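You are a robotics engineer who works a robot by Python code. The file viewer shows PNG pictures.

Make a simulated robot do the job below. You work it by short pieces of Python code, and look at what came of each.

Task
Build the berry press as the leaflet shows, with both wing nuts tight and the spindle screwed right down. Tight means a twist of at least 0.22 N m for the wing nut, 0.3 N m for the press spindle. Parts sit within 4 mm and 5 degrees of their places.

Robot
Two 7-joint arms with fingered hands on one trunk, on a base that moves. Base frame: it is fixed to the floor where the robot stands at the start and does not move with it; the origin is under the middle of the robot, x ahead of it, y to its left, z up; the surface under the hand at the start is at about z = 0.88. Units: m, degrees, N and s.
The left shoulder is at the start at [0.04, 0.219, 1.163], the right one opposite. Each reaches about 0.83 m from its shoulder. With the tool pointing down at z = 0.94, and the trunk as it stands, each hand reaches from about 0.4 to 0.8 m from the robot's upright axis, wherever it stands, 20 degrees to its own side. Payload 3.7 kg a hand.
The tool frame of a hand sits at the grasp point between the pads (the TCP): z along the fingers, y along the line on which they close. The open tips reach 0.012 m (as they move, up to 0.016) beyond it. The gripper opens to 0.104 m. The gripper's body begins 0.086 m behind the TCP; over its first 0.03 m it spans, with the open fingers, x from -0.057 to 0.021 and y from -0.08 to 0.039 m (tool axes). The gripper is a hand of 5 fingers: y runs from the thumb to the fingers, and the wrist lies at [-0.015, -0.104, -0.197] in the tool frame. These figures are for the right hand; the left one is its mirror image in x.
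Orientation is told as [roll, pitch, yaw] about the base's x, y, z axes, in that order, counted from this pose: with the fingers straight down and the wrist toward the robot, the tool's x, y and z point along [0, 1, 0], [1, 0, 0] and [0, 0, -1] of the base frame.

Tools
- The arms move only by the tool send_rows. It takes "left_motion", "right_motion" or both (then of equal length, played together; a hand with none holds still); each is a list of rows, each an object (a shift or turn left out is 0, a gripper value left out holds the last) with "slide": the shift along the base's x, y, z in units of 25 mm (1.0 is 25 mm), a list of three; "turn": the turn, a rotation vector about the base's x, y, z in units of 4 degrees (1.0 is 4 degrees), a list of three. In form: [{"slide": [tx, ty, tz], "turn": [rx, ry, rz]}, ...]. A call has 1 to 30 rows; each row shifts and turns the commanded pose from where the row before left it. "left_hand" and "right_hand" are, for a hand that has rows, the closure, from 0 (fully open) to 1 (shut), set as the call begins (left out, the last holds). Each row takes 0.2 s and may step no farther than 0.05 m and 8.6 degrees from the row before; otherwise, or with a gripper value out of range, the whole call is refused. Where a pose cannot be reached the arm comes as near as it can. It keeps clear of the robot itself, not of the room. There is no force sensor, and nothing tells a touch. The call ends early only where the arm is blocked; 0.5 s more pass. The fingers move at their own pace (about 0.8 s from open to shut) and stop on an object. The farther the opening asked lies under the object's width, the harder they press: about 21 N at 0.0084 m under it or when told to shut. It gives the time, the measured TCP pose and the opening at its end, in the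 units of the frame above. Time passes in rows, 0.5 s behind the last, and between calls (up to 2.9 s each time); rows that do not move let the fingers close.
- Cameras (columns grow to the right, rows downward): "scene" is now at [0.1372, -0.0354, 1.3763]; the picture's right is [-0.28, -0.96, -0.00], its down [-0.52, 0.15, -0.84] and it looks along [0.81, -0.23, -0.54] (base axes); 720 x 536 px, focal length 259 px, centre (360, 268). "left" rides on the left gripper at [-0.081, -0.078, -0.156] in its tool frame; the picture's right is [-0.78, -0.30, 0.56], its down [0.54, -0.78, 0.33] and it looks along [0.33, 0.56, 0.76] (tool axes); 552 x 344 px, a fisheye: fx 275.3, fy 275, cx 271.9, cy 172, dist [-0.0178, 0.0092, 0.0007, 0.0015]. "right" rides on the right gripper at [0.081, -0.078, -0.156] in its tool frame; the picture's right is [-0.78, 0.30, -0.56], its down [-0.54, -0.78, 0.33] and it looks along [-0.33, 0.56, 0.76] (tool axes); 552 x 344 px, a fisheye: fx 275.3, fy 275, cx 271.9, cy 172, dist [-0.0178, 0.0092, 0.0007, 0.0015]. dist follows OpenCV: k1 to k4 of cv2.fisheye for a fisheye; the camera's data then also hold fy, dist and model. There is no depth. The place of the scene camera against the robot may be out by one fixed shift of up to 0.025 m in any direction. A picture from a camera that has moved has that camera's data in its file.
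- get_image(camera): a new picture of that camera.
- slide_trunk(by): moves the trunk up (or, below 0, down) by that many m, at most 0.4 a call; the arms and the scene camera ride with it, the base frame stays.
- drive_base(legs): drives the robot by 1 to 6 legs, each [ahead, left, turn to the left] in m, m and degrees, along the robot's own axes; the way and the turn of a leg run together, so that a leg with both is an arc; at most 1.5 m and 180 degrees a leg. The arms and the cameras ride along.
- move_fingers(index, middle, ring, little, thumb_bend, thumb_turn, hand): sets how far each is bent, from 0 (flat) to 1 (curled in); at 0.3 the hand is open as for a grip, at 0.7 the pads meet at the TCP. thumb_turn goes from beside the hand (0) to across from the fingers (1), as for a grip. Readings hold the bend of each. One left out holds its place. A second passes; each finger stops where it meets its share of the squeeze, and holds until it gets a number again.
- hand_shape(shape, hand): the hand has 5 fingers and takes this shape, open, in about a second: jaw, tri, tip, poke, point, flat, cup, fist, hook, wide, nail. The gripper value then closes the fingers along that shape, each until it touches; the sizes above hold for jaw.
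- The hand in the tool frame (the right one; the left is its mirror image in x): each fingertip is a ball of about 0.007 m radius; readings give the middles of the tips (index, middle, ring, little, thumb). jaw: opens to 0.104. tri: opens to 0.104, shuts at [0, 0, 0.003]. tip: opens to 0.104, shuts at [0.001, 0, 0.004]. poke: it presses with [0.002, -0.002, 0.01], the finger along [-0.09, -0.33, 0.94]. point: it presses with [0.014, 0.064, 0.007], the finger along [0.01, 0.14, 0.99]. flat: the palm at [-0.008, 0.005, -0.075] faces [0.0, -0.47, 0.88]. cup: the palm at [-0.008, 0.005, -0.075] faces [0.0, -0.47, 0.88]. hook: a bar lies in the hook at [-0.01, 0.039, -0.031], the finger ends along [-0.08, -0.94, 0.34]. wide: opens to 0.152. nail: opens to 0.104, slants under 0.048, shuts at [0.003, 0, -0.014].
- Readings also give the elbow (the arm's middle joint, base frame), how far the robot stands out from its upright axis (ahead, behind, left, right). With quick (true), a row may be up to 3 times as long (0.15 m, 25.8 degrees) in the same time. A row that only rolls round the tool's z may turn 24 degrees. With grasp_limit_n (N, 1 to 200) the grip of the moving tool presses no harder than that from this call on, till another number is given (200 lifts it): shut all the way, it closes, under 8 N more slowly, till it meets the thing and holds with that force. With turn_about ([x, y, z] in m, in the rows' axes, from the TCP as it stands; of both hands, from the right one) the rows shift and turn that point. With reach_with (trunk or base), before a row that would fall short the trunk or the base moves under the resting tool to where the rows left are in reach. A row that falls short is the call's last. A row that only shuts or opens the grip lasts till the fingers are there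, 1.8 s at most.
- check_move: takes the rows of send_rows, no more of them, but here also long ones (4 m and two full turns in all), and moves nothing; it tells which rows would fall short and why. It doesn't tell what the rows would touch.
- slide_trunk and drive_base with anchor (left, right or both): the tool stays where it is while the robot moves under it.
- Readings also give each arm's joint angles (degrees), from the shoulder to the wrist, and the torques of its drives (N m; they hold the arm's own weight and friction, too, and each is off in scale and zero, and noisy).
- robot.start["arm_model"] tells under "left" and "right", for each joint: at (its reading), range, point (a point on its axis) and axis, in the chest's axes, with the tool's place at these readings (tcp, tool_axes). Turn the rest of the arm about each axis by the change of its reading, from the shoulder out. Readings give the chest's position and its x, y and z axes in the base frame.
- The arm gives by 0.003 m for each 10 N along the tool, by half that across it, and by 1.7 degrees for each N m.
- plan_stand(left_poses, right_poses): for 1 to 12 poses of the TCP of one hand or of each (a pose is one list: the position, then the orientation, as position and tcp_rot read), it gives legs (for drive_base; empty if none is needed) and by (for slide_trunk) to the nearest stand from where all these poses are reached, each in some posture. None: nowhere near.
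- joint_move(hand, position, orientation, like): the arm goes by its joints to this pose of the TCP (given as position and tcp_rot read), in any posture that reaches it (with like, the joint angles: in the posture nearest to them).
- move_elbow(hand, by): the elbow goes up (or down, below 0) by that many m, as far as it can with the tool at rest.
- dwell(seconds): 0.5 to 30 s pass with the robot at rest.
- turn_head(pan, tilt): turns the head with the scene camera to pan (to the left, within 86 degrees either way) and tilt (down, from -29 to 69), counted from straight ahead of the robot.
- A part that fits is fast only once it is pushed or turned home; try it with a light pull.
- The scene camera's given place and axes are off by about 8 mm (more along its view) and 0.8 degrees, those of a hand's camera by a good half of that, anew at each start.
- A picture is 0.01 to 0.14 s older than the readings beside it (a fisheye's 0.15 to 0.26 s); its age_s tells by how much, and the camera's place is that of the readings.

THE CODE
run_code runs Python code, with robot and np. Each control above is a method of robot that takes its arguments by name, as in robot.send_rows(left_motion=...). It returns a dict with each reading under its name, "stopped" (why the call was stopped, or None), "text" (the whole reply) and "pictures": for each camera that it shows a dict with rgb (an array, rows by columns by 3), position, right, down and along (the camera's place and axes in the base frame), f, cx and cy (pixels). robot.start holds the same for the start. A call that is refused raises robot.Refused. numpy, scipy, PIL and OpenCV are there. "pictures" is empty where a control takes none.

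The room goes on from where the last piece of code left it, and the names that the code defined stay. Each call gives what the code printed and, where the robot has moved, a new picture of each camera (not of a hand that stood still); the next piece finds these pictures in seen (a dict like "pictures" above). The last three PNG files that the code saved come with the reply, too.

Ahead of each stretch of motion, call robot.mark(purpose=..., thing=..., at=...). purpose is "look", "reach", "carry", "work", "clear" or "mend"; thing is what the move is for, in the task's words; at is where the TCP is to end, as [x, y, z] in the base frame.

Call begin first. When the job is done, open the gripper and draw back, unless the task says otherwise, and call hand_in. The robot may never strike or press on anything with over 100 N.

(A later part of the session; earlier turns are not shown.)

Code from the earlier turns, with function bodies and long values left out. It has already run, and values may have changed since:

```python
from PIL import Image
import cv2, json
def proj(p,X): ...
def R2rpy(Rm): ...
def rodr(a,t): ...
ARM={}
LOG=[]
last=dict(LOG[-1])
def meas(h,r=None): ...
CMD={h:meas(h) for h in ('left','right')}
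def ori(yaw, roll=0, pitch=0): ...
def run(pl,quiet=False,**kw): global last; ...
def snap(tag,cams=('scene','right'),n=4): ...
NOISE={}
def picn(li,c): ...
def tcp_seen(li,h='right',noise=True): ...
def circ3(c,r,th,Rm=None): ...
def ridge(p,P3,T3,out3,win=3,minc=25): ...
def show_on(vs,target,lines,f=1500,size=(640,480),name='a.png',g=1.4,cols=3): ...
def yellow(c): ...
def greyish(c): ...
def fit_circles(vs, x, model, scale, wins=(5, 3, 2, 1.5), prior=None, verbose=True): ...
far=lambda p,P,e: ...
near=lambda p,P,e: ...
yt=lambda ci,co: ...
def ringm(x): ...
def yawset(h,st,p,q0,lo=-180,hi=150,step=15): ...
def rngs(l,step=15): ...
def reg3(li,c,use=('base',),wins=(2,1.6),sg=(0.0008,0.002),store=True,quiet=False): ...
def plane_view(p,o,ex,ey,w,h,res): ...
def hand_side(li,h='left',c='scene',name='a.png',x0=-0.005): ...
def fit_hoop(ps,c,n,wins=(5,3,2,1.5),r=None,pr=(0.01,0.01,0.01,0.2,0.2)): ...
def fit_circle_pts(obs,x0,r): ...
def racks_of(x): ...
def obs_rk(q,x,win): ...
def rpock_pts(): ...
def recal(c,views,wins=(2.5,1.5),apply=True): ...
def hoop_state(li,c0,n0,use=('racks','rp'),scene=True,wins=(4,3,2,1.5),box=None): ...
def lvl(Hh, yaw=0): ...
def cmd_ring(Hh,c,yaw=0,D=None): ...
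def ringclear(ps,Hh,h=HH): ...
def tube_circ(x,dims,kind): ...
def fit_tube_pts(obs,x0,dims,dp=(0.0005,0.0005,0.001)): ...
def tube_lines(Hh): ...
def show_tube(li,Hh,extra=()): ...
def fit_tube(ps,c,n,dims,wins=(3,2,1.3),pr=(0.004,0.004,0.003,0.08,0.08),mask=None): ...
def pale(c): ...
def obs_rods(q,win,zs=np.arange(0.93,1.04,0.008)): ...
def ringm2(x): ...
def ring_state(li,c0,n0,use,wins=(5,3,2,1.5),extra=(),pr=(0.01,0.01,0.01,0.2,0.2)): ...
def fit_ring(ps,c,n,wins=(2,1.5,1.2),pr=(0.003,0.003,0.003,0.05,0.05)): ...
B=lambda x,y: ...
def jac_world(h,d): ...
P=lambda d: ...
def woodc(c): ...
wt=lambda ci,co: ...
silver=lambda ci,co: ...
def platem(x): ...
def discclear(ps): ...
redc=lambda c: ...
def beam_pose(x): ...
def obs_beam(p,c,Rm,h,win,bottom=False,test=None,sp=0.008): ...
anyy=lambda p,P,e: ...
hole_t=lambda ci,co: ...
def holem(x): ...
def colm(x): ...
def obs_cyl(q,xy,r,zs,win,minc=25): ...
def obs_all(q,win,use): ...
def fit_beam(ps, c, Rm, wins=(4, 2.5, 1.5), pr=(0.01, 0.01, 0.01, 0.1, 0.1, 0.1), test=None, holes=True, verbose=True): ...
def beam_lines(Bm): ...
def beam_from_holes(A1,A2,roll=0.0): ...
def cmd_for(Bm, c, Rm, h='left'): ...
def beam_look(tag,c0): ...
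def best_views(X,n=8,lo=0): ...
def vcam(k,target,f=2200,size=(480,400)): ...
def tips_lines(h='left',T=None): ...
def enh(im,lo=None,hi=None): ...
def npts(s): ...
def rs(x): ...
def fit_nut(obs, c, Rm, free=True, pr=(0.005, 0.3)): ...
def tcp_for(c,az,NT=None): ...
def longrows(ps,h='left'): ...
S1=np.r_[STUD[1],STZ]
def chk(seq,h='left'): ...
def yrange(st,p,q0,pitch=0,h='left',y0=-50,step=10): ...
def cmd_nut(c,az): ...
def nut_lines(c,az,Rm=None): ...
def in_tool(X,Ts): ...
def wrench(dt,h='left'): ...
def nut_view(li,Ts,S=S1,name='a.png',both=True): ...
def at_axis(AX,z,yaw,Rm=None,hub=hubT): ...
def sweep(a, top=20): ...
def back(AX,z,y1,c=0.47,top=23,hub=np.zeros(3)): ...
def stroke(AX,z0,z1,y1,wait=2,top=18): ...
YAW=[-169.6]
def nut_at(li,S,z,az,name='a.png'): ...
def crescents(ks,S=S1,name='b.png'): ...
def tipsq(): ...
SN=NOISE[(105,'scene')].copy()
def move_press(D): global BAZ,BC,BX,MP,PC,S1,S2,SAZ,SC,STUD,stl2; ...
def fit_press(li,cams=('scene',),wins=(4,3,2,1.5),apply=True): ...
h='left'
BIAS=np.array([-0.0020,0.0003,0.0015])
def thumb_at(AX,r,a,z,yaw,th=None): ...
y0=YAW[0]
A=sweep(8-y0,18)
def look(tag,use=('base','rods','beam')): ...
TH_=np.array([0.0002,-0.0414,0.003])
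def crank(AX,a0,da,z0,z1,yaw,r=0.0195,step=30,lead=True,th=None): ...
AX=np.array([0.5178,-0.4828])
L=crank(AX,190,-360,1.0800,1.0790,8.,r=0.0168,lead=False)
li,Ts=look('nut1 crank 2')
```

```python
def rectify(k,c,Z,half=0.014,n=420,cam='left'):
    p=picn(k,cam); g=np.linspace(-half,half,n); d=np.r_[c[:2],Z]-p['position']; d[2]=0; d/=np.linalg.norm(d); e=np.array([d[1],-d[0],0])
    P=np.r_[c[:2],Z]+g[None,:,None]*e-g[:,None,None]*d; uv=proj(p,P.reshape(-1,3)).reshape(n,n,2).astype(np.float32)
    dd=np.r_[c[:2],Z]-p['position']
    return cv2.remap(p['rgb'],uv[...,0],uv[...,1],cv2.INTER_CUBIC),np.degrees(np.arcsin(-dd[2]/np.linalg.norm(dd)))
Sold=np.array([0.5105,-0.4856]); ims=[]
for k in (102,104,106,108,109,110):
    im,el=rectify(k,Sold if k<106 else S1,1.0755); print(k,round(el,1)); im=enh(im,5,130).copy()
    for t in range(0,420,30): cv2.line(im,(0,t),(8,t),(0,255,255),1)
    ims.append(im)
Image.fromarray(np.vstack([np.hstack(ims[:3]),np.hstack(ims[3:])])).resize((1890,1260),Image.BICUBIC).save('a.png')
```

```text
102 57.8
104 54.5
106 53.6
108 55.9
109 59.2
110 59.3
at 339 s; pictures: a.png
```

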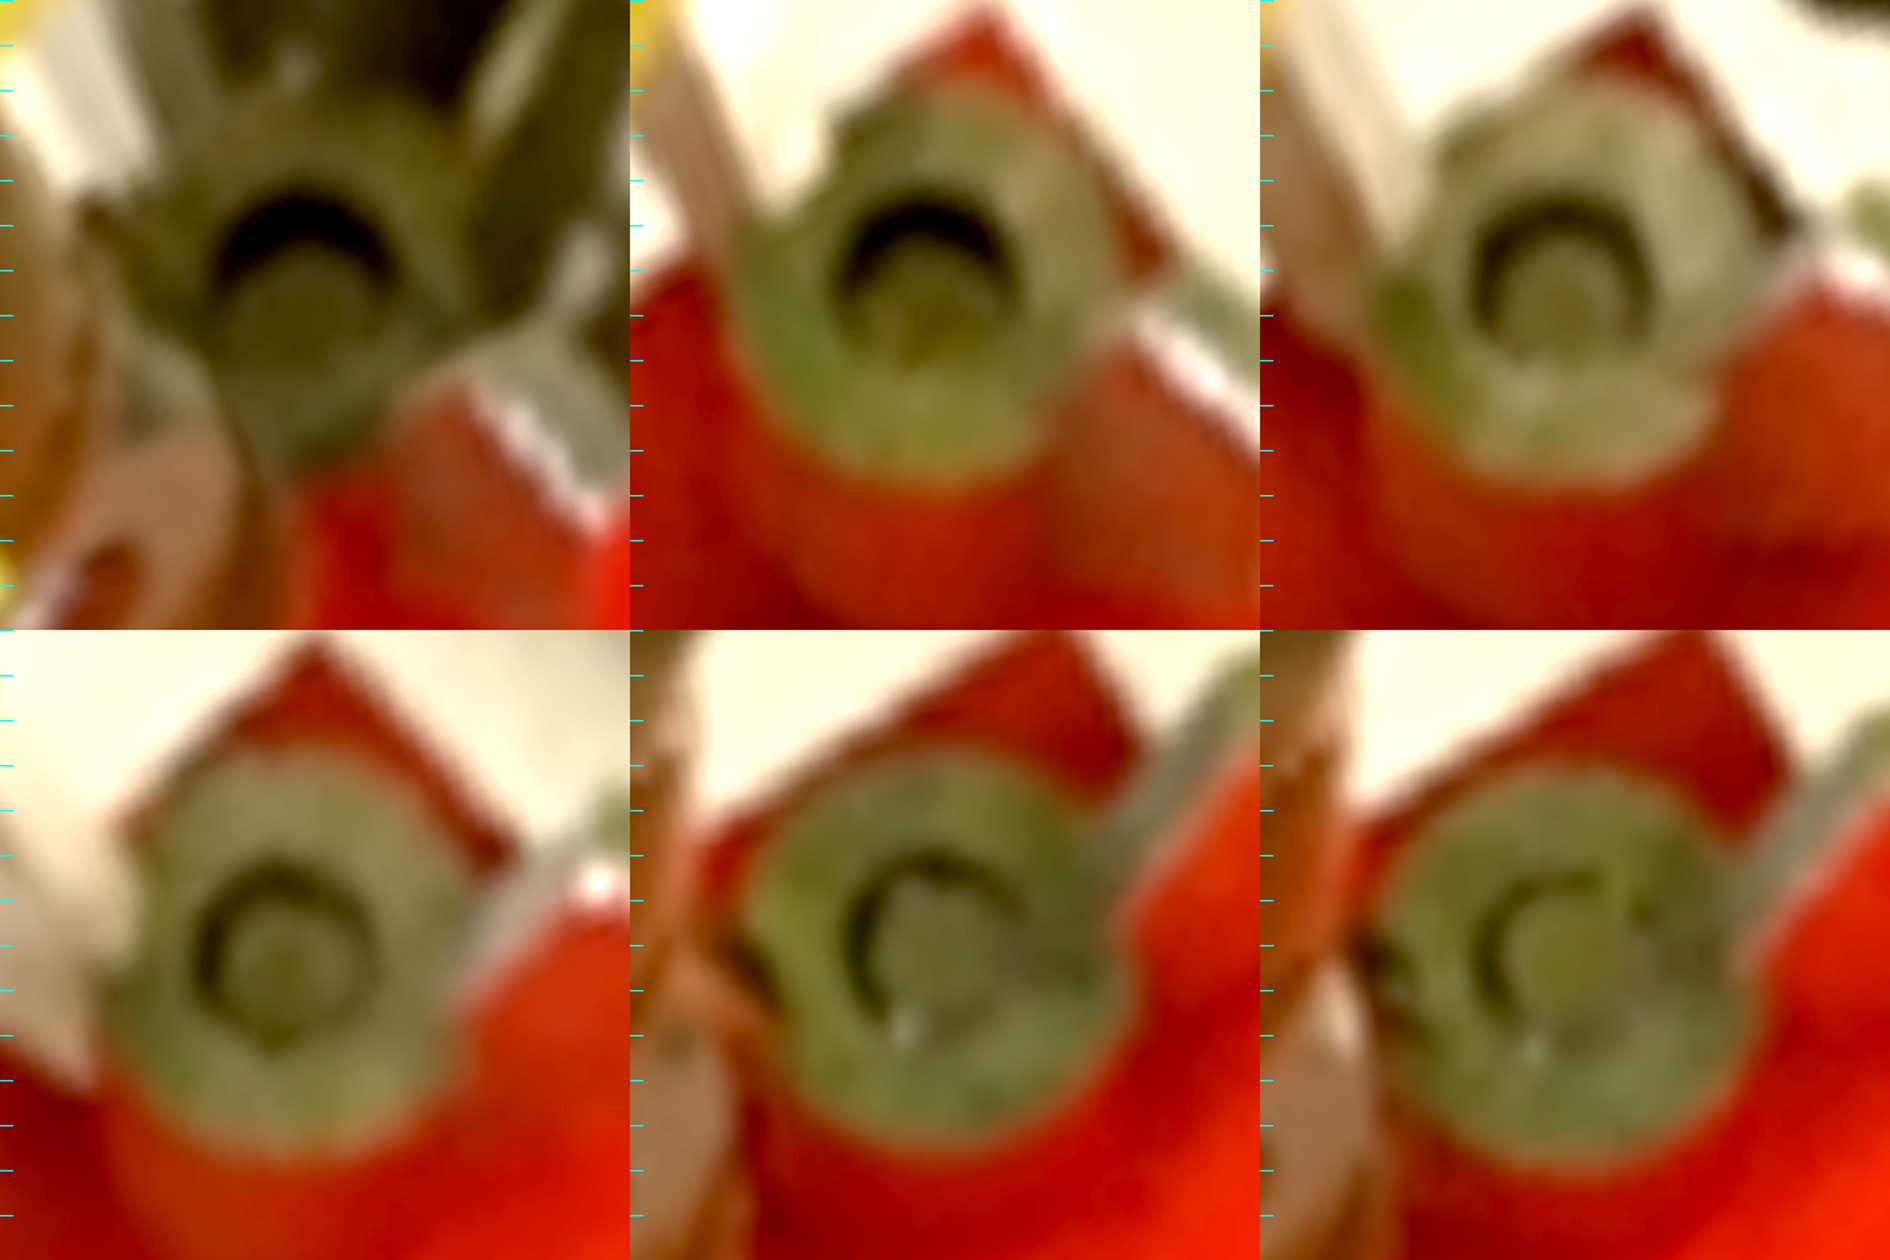

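```python
L=crank(AX,190,-450,1.0788,1.0776,8.,r=0.0168,lead=False); print(len(L),chk(L))
run({h:L}); tipsq()
li,Ts=look('nut1 crank 3'); nut_at(li,S1,1.0622,70)
def rects(ks,S,name='b.png'): Image.fromarray(np.hstack([enh(rectify(k,S,1.0755)[0],5,130) for k in ks])).save(name)
rects((109,110,li),S1)
```

```text
16 ['every row is in reach']
left t 343.1 at [ 0.5575 -0.4681  1.0804] rot [-0.7, -0.2, 9.8] meas-cmd mm [ 1.6 -7.4  2.8] deg [-0.7 -0.3  1.8] open 0.0742 q [ 134   31 -121  110   88  -87  114]
tips [[-0.0082, 0.041, 0.0052], [0.0093, 0.0414, 0.0035], [-0.0172, -0.0477, 0.0025]] tq [10.59, -0.11, 1.44, 1.29, 1.6, -2.89, -1.57]
LOG 111 nut1 crank 3
111 press moved mm,deg [-0.03 -0.63  0.02] n 182 med 0.26 S1 [ 0.5158 -0.4841  1.0755] SC [ 0.5265 -0.5836] az 96.18
111 left reg [('base', 86), ('rod', 4), ('beam', 21)] [0.2 0.8 0.9] [ 0.14 -0.16  0.05] med 0.16
seen [ 0.5566 -0.4681  1.0814] seen-cmd [ 0.7 -7.4  3.8] [-0.8 -0.4  9.8]
at 343 s; pictures: scene, left, a.png, b.png
```

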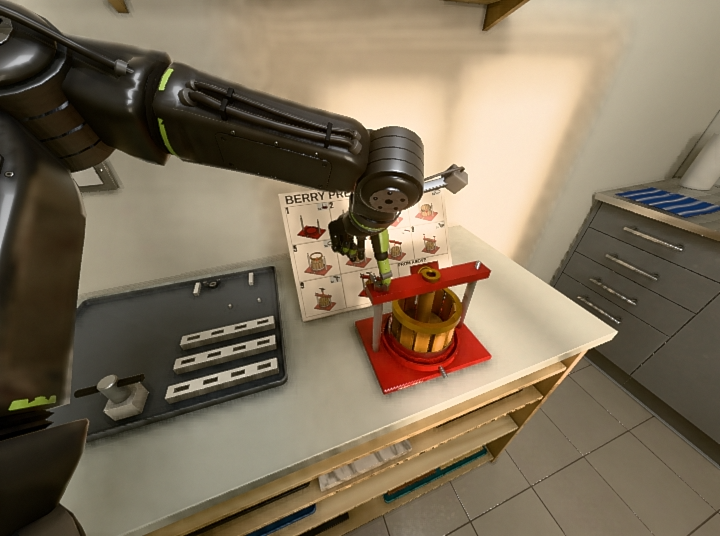

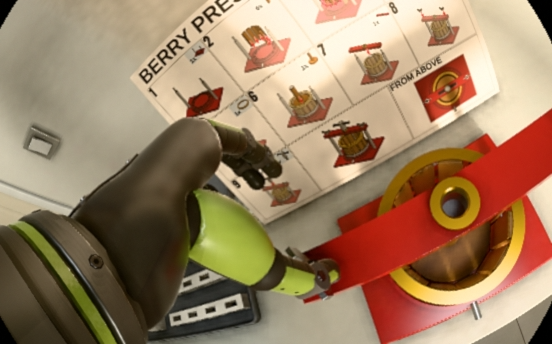

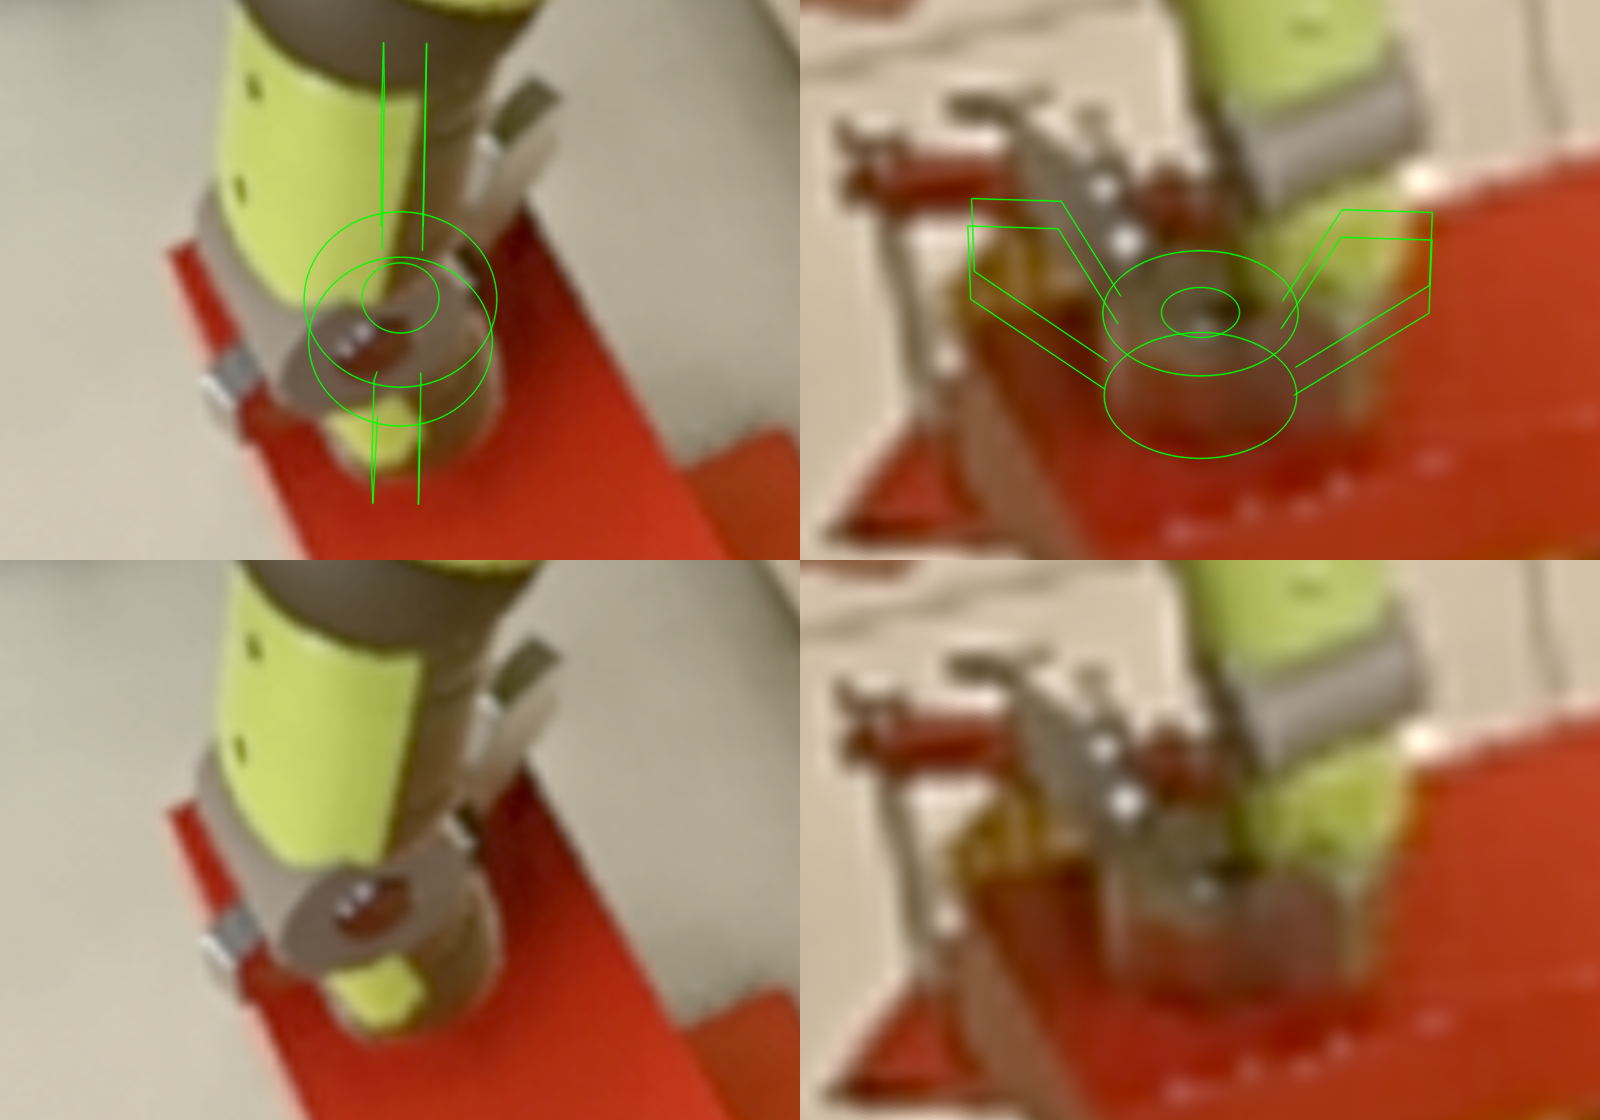

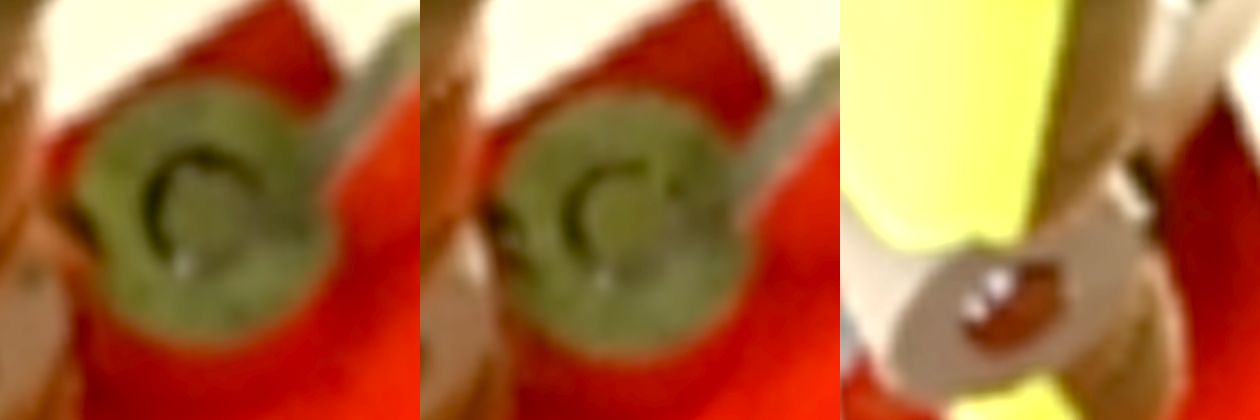

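```python
tq_free=np.array([12.75,-0.7,5.3,-3.2,-0.5,-0.25,-0.02])
dt=np.array(last['left_joint torques'])-tq_free
J=jac_world('left',last); pm,Rm_=meas('left'); sg=np.array([.8,.8,.6,.4,.15,.12,.06])
def point_force(dt,P,h='left'):
    J=jac_world(h,last); pm=meas(h)[0]; r=P-pm; Jp=J[:3]+np.cross(J[3:].T,r).T
    F=np.linalg.lstsq(Jp.T/sg[:,None],dt/sg,rcond=None)[0]; return F,np.round(Jp.T@F-dt,2)
def moment_z(dt,P,h='left',pr=None):
    J=jac_world(h,last); pm=meas(h)[0]; r=P-pm; Jp=np.r_[J[:3]+np.cross(J[3:].T,r).T,J[3:]]
    A=np.r_[Jp.T/sg[:,None],np.diag([1/50,1/50,1/50,1/0.2,1/0.2,1/5.])]; w=np.linalg.lstsq(A,np.r_[dt/sg,np.zeros(6)],rcond=None)[0]; return np.round(w,2),np.round(np.sqrt(np.diag(np.linalg.inv(A.T@A))),2)
Pth=Ts[0]+Ts[1]@np.array(last['left_fingertips'][4]); print('thumb',Pth,'rel',(Pth-S1)*1000)
F,res=point_force(dt,Pth); print('force of thumb on nut',F,res,'moment about stud',np.cross(Pth-S1,F))
print(moment_z(dt,np.r_[S1[:2],1.078]))
nut_at(li,S1,1.0622,32)
```

```text
thumb [ 0.5125 -0.4932  1.0788] rel [-3.2881 -9.6848  3.3408]
force of thumb on nut [-7.1664 16.6903 -2.9001] [-0.29  0.72  0.27  0.14  0.09 -0.07  0.06] moment about stud [-0.0277 -0.0335 -0.1243]
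(array([-6.71, 16.36, -3.02,  0.04, -0.01, -0.22]), array([1.03, 1.07, 1.43, 0.19, 0.17, 0.1 ]))
at 343 s; pictures: a.png
```

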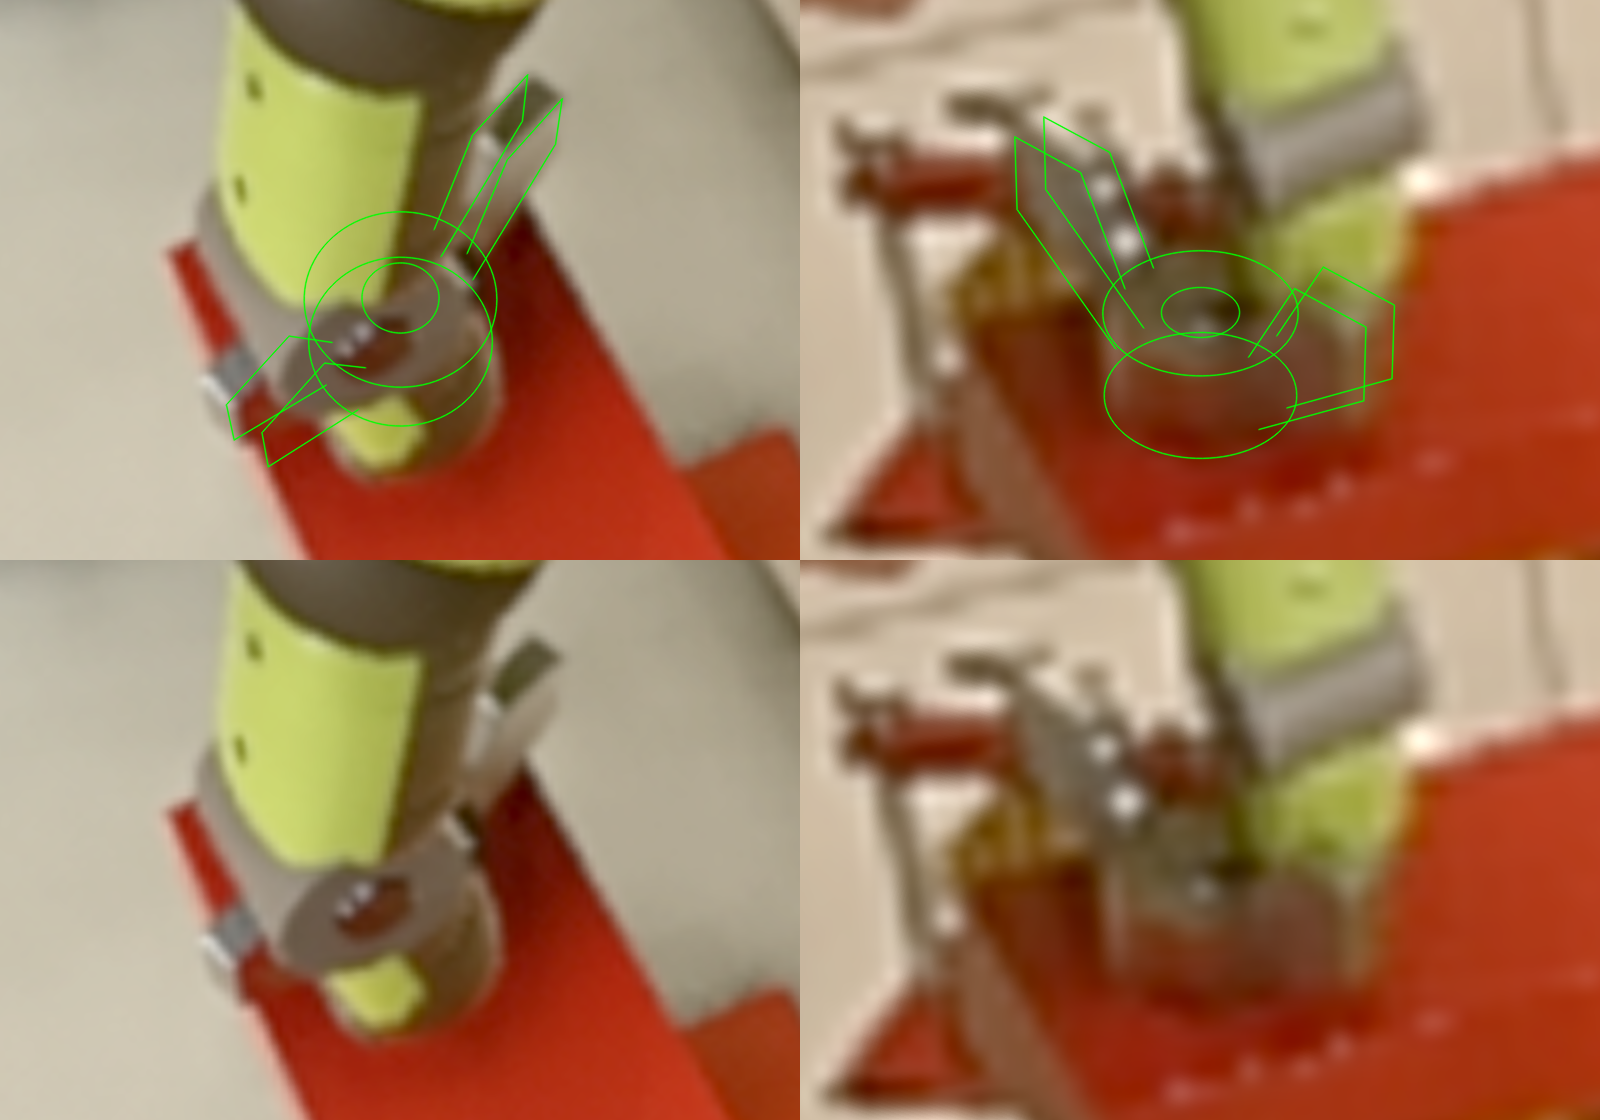

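```python
h='left'
y1=-72.
L=[thumb_at(AX,0.003,150,1.0780,8.),thumb_at(AX,0.012,255,1.0790,8.),thumb_at(AX,0.026,258,1.0815,8.),thumb_at(AX,0.038,240,1.083,8.),thumb_at(AX,0.0414,205,1.083,4.)]
L+=[at_axis(AX,z,y,hub=np.zeros(3)) for y,z in ((-4,1.083),(-12.5,1.083),(-28,1.083),(-45,1.083),(-60,1.0825),(-69,1.080),(y1,1.077),(y1,1.0752))]
for p_,R_ in L: print(np.round(p_,4),round(R2rpy(R_)[2],1))
print(chk(L))
robot.mark(purpose='work',thing='wing nut',at=L[-1][0].tolist())
run({h:L}); YAW[0]=y1; tipsq()
li,Ts=look('nut1 ready to tighten'); nut_at(li,S1,1.0618,32); rects((109,110,li),S1)
print(list(LOG[li].keys()))
```

```text
[ 0.5562 -0.4757  1.078 ] 8.0
[ 0.5557 -0.4888  1.079 ] 8.0
[ 0.5534 -0.5027  1.0815] 8.0
[ 0.5398 -0.5101  1.083 ] 8.0
[ 0.5216 -0.4976  1.083 ] 4.0
[ 0.5178 -0.4828  1.083 ] -4.0
[ 0.5178 -0.4828  1.083 ] -12.5
[ 0.5178 -0.4828  1.083 ] -28.0
[ 0.5178 -0.4828  1.083 ] -45.0
[ 0.5178 -0.4828  1.0825] -60.0
[ 0.5178 -0.4828  1.08  ] -69.0
[ 0.5178 -0.4828  1.077 ] -72.0
[ 0.5178 -0.4828  1.0752] -72.0
['every row is in reach']
Traceback (most recent call last):
  File "code218", line 8, in <module>
    run({h:L}); YAW[0]=y1; tipsq()
    ~~~^^^^^^^
  File "code11", line 56, in run
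    r=robot.send_rows(**{h+'_motion':torows(CMD[h],pl[h]) for h in pl},**kw)
Refused: row 11 steps farther than a row can; nothing moved
at 343 s; pictures: scene
```

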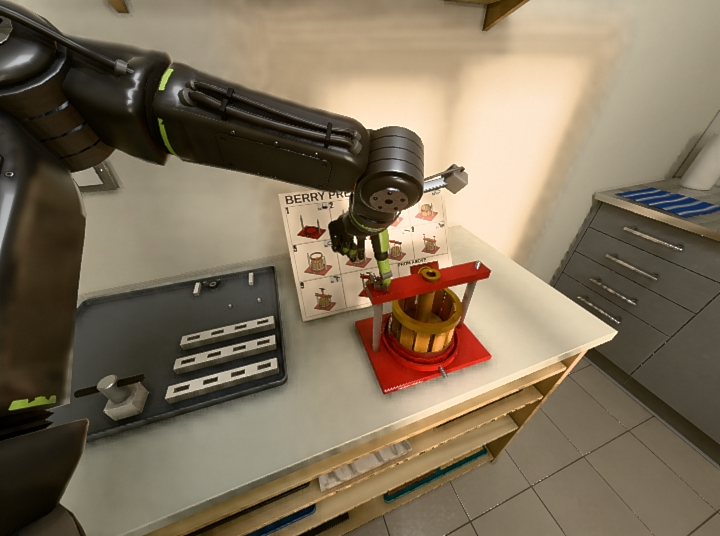

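```python
L[10]=at_axis(AX,1.080,-68.,hub=np.zeros(3))
run({h:L}); YAW[0]=y1; tipsq()
li,Ts=look('nut1 ready to tighten'); nut_at(li,S1,1.0618,32); rects((109,110,li),S1)
print(list(LOG[li].keys()))
```

```text
left t 346.3 at [ 0.5156 -0.4819  1.0751] rot [0.2, 0.1, -72.0] meas-cmd mm [-2.2  0.9 -0.1] deg [ 0.2 -0.2 -0. ] open 0.0691 q [ 125   52 -111  115   97  -54   26]
tips [[-0.0082, 0.041, 0.0052], [0.0093, 0.0414, 0.0035], [0.0009, -0.0409, 0.0027]] tq [11.13, -4.33, 7.28, -2.52, -0.26, 0.64, 0.06]
LOG 112 nut1 ready to tighten
112 press moved mm,deg [-0.08 -0.21  0.23] n 184 med 0.3 S1 [ 0.5153 -0.4837  1.0755] SC [ 0.5265 -0.5831] az 96.39
112 left reg [('base', 89), ('rod', 8), ('beam', 40)] [-0.5  1.  -1.1] [-0.11 -0.09  0.02] med 0.2
seen [ 0.5161 -0.482   1.0763] seen-cmd [-1.7  0.8  1.1] [  0.1   0.1 -72. ]
['stopped', 'text', 'clock', 'left_position', 'left_tcp_rot', 'left_opening', 'left_shape', 'left_bend', 'left_fingertips', 'left_joint angles', 'left_joint torques', 'left_elbow', 'right_position', 'right_tcp_rot', 'right_opening', 'right_shape', 'right_bend', 'right_fingertips', 'right_joint angles', 'right_joint torques', 'right_elbow', "left joints allow a turn about the tool's z of", 'trunk travel left (down, up)', 'robot x, y, heading', 'stands out', 'chest position', 'chest axes', 'head pan, tilt', 'tag', 'pics']
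at 346 s; pictures: scene, left, a.png, b.png
```

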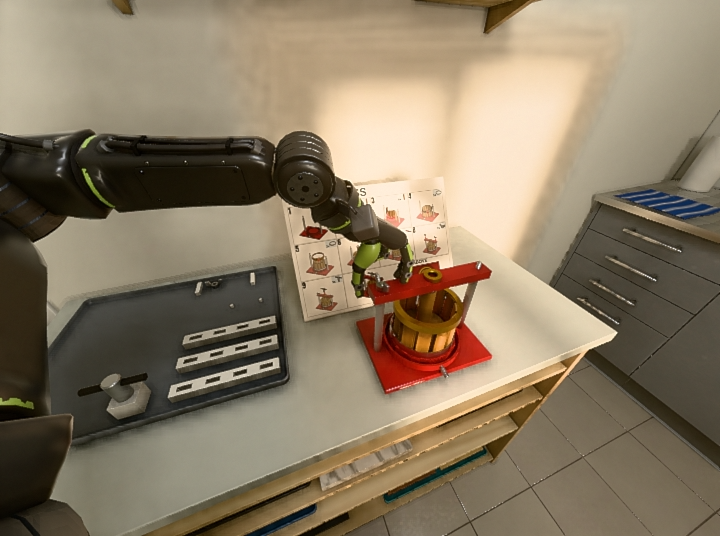

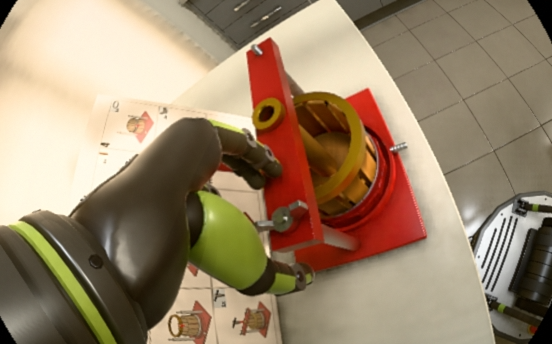

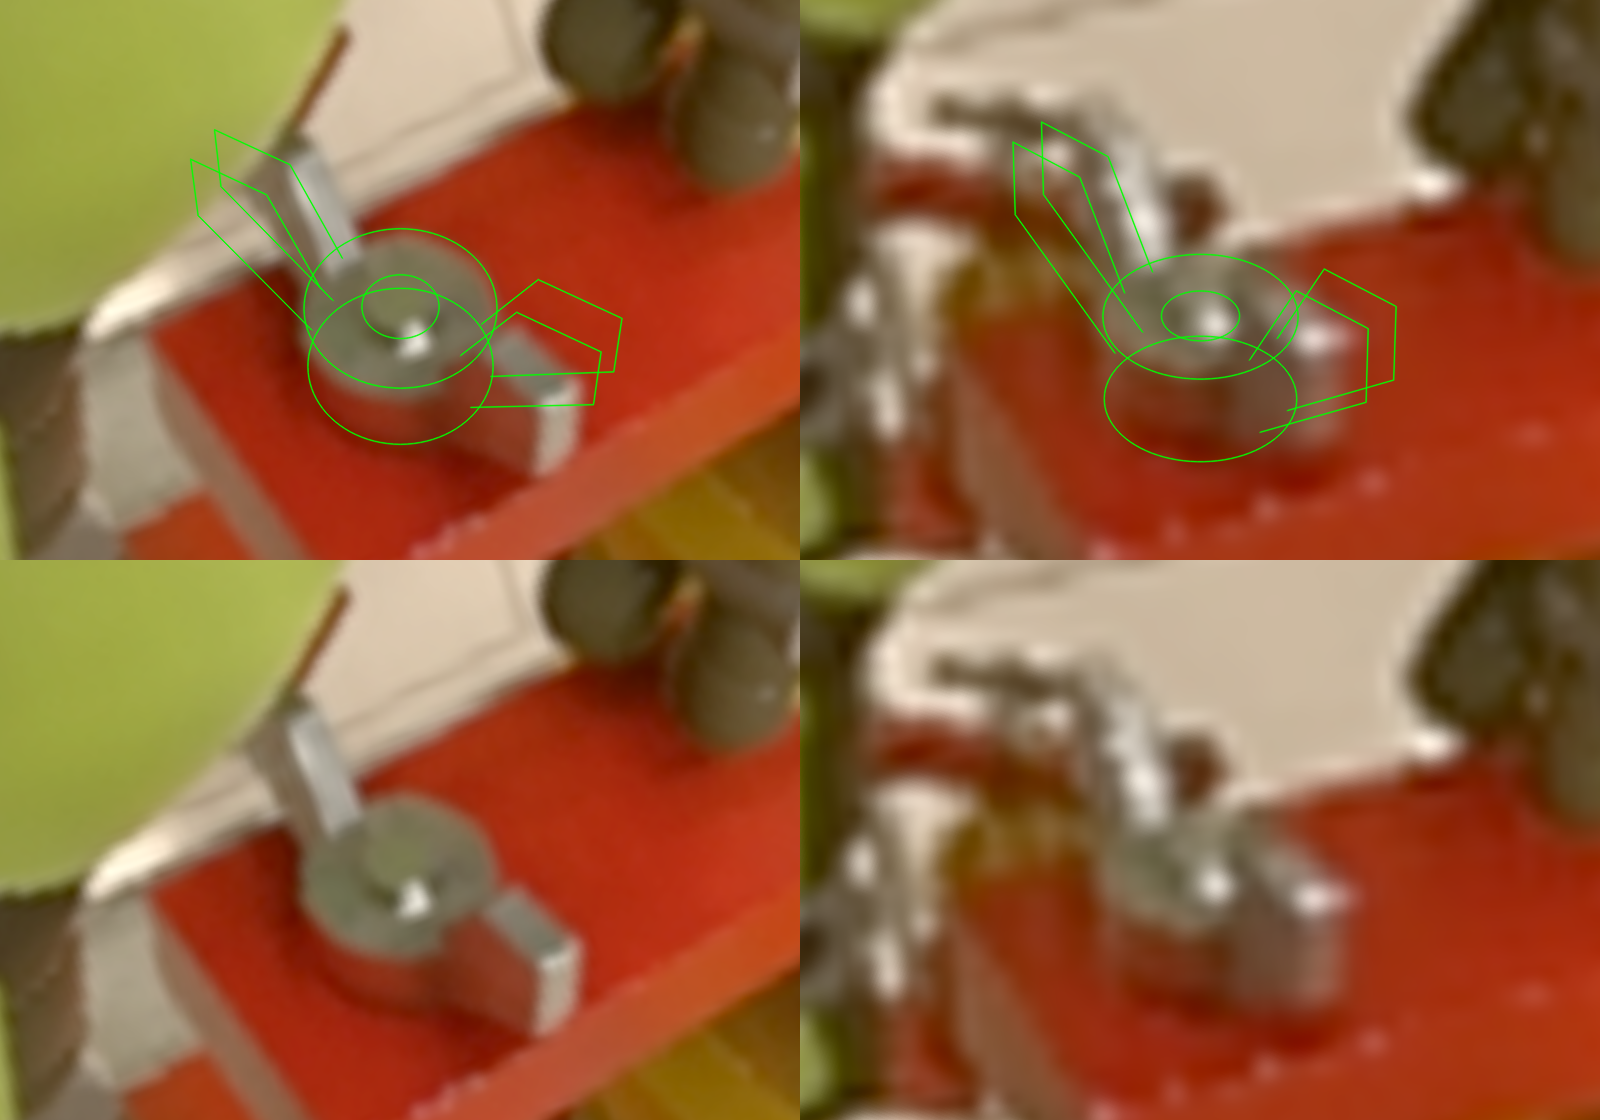

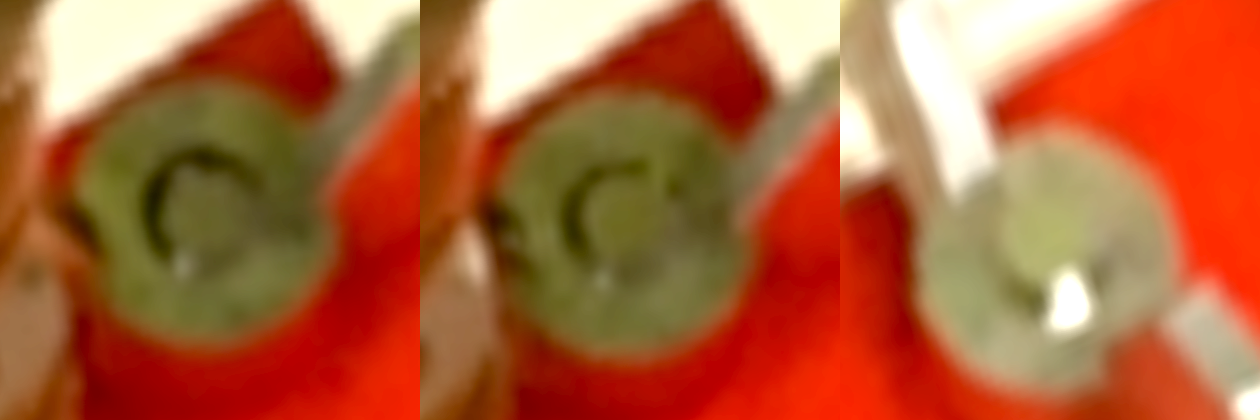

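```python
def grav_rows(q,h='left'):
    m=ARM[h]; Rm=np.eye(3); t=np.zeros(3); axs=[];ps=[];Rs=[]
    for i in range(7):
        axs.append(Rm@m['ax'][i]); ps.append(Rm@m['pt'][i]+t)
        Ri=rodr(m['ax'][i],np.radians(q[i]-m['at'][i])); ti=m['pt'][i]-Ri@m['pt'][i]; t=Rm@ti+t; Rm=Rm@Ri; Rs.append(Rm.copy())
    g=np.array([0,0,9.81]); A=np.zeros((7,7*4+7))
    for j in range(7):
        for k in range(j,7):
            A[j,4*k]=axs[j]@np.cross(ps[k]-ps[j],g); A[j,4*k+1:4*k+4]=[axs[j]@np.cross(Rs[k][:,a],g) for a in range(3)]
        A[j,28+j]=1
    return A
free=[i for i in list(range(0,66))+[66,68,73,74,78,79,81,86,92,93,94,95,96,97,98,104,106,108,112] if 'left_joint torques' in LOG[i]]
SG=np.array([.6,.6,.5,.4,.1,.08,.05])
def fit_grav(idx):
    global GP
    A=np.vstack([grav_rows(LOG[i]['left_joint angles'])/SG[:,None]*(0.4 if i<62 else 1) for i in idx]); b=np.concatenate([np.array(LOG[i]['left_joint torques'])/SG*(0.4 if i<62 else 1) for i in idx])
    pr=np.r_[np.tile([2,0.15,0.15,0.15],7),SG*1.0]
    GP=np.linalg.lstsq(np.r_[A,np.diag(1/pr)],np.r_[b,np.zeros(35)],rcond=None)[0]
    Rr=np.array([np.array(LOG[i]['left_joint torques'])-grav_rows(LOG[i]['left_joint angles'])@GP for i in idx if i>=62]); print('resid sd',np.round(Rr.std(0),2))
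fit_grav(free)
def load(d=None,P=None):
    d=d or last; dt=np.array(d['left_joint torques'])-grav_rows(d['left_joint angles'])@GP
    J=jac_world('left',d); pm=np.array(d['left_position']); r=(np.zeros(3) if P is None else P-pm); Jp=np.r_[J[:3]+np.cross(J[3:].T,r).T,J[3:]]
    A=np.r_[Jp.T/SG[:,None],np.diag([1/50,1/50,1/50,1/0.12,1/0.12,1/5.])]; w=np.linalg.lstsq(A,np.r_[dt/SG,np.zeros(6)],rcond=None)[0]
    return np.round(w,2),round(float(np.sqrt(np.linalg.inv(A.T@A)[5,5])),2)
for i in (88,91,97,102,103,104,105,106,107,108,109,110,111,112): print(i,LOG[i]['tag'],load(LOG[i],np.r_[S1[:2] if i>105 else Sold,1.076] if i>92 else None))
```

```text
resid sd [0.89 1.25 0.48 0.39 0.07 0.07 0.05]
88 beam hover (array([ 0.55, -0.73,  1.91, -0.02, -0.04,  0.01]), 0.09)
91 beam seated (array([ 0.27, -1.5 , -3.86,  0.09, -0.06,  0.09]), 0.09)
97 nut1 hover (array([ 0.03, -0.22, -0.19,  0.04, -0.01, -0.05]), 0.09)
102 nut1 lower 3 (array([-0.33, -1.75, -9.45,  0.03, -0.11,  0.03]), 0.09)
103 nut1 half turn (array([-1.58, -2.99, -7.12,  0.03, -0.03,  0.02]), 0.08)
104 nut1 back 1 (array([ 0.54, -0.5 , -0.97,  0.09, -0.05, -0.  ]), 0.09)
105 nut1 stroke 2 (array([ 2.08, -2.81, -3.7 ,  0.03,  0.03, -0.  ]), 0.08)
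106 nut1 back 2 (array([-1.43, -0.24,  0.38,  0.07, -0.09,  0.07]), 0.09)
107 nut1 stroke 3 (array([-7.5 , -6.62, -5.76,  0.1 , -0.04, -0.17]), 0.08)
108 nut1 back 3 (array([ 0.4 , -0.33, -1.12,  0.03, -0.04, -0.06]), 0.08)
109 nut1 crank 1 (array([-0.4 ,  1.68, -1.48,  0.06, -0.05, -0.03]), 0.07)
110 nut1 crank 2 (array([-1.04,  1.8 , -0.62, -0.01, -0.04, -0.04]), 0.07)
111 nut1 crank 3 (array([-6.09, 16.55, -4.54,  0.02, -0.01, -0.24]), 0.07)
112 nut1 ready to tighten (array([ 0.56, -1.75, -2.18,  0.06, -0.06,  0.1 ]), 0.09)
at 346 s; pictures: none, as the robot has not moved
```

```python
AX=np.array([0.5176,-0.4836])
y0=YAW[0]
L=[at_axis(AX,1.0752,y0)]+[at_axis(AX,1.0752,y0-a) for a in (4,12,20,28,36,42,45)]
print(chk(L))
run({h:L},left_hand=1.0,grasp_limit_n=200); YAW[0]=y0-45; tipsq()
print('load',load(P=np.r_[S1[:2],1.074]))
li,Ts=look('nut1 tighten 1'); nut_at(li,S1,1.0615,-10)
```

```text
['every row is in reach']
left t 350.4 at [ 0.5184 -0.4839  1.075 ] rot [0.2, -0.4, -116.9] meas-cmd mm [ 0.6 -1.3 -0.2] deg [-0.4  0.   0.1] open 0.0082 q [ 112   50 -100   97  128  -65  -40]
tips [[-0.008, 0.0127, 0.004], [0.0089, 0.0066, 0.0031], [-0.006, -0.0109, 0.0025]] tq [13.41, -4.1, 8.98, -0.11, 1.28, 0.26, 0.04]
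load (array([-4.22, -0.26,  0.02,  0.06, -0.04, -0.17]), 0.09)
LOG 113 nut1 tighten 1
113 press moved mm,deg [ 0.02 -0.16  0.21] n 190 med 0.32 S1 [ 0.5155 -0.4837  1.0755] SC [ 0.5266 -0.5831] az 96.37
113 left reg [('base', 91)] [-0.9  0.8 -0.1] [-0.12 -0.13  0.02] med 0.16
seen [ 0.5195 -0.4826  1.0759] seen-cmd [ 1.8 -0.   0.7] [   0.4   -0.3 -116.8]
at 350 s; pictures: scene, left, a.png
```

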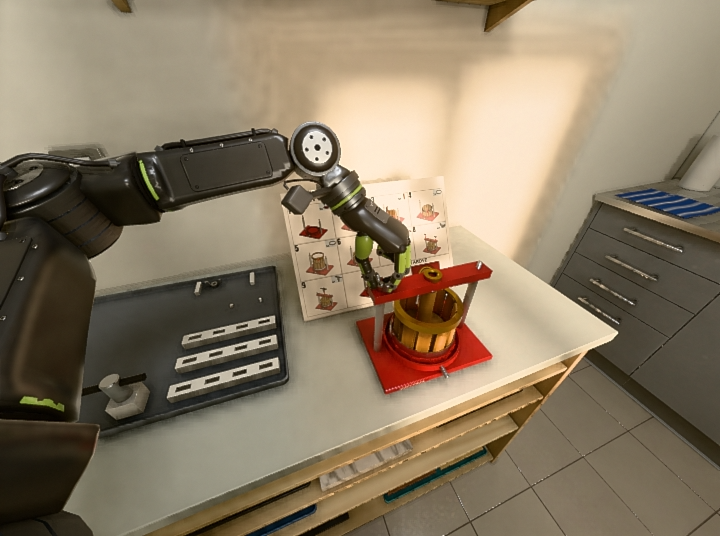

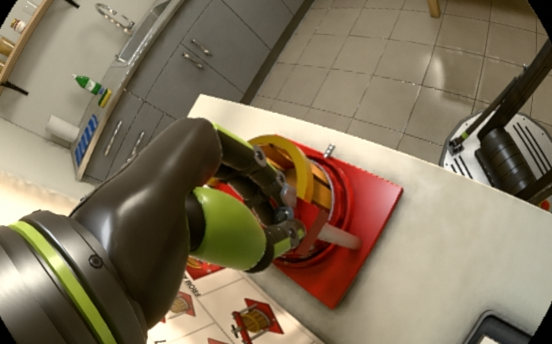

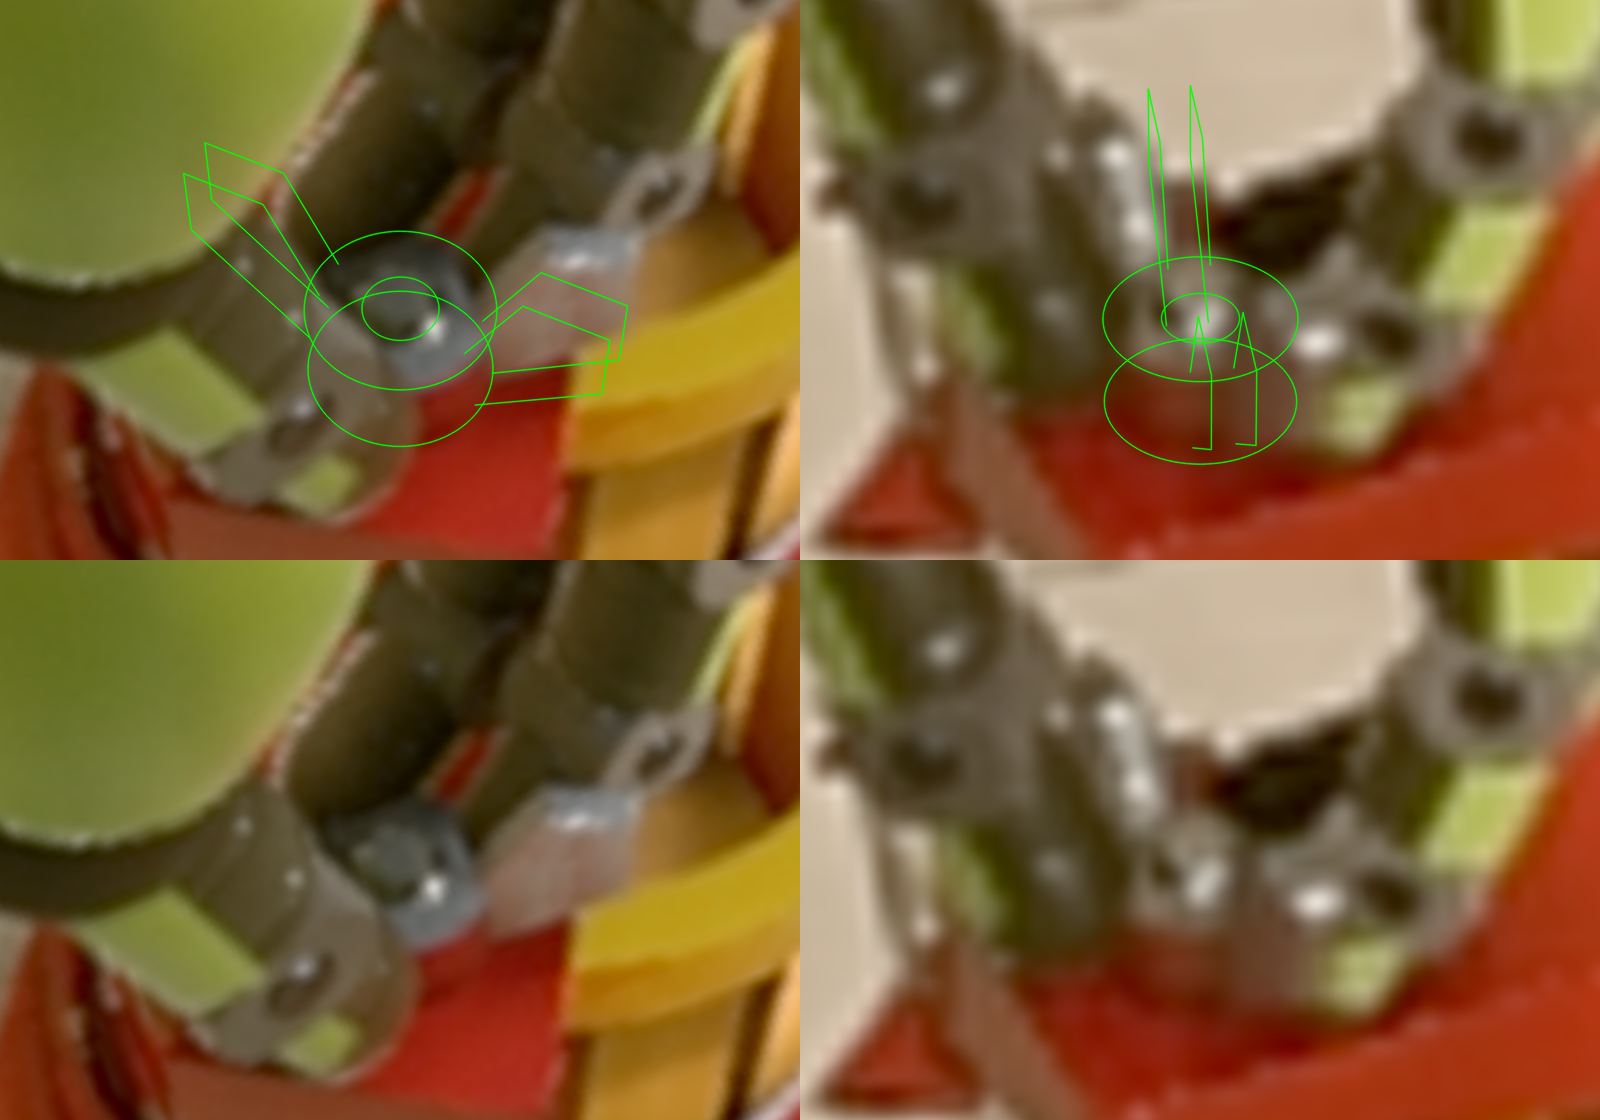

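```python
y0=YAW[0]
L=[at_axis(AX+[0.0008,0],1.0750,y0-a) for a in (4,11,18,23,25)]
run({h:L}); YAW[0]=y0-25; tipsq()
print('load',load(P=np.r_[S1[:2],1.074]))
li,Ts=look('nut1 tighten 2'); nut_at(li,S1,1.0615,10)
```

```text
left t 351.9 at [ 0.5206 -0.4865  1.0756] rot [0.6, -0.3, -140.9] meas-cmd mm [ 1.6 -3.8  0.6] deg [-0.7 -0.1  1.1] open 0.0077 q [107  43 -95  86 135 -81 -66]
tips [[-0.0078, 0.015, 0.0037], [0.0091, 0.0029, -0.0001], [-0.0034, -0.01, 0.002]] tq [14.43, -3.22, 6.79, 1.83, 1.81, -1.31, 0.02]
load (array([-7.68,  4.25, -2.27,  0.05, -0.04, -0.4 ]), 0.09)
LOG 114 nut1 tighten 2
114 press moved mm,deg [-0.15 -0.26  0.21] n 184 med 0.24 S1 [ 0.5153 -0.4838  1.0755] SC [ 0.5264 -0.5832] az 96.37
114 left reg [('base', 108), ('rod', 1), ('beam', 1)] [-0.3  0.2 -0.6] [-0.06 -0.04  0.02] med 0.17
seen [ 0.5214 -0.485   1.0776] seen-cmd [ 2.4 -2.3  2.6] [   0.5   -0.1 -140.9]
at 352 s; pictures: scene, left, a.png
```

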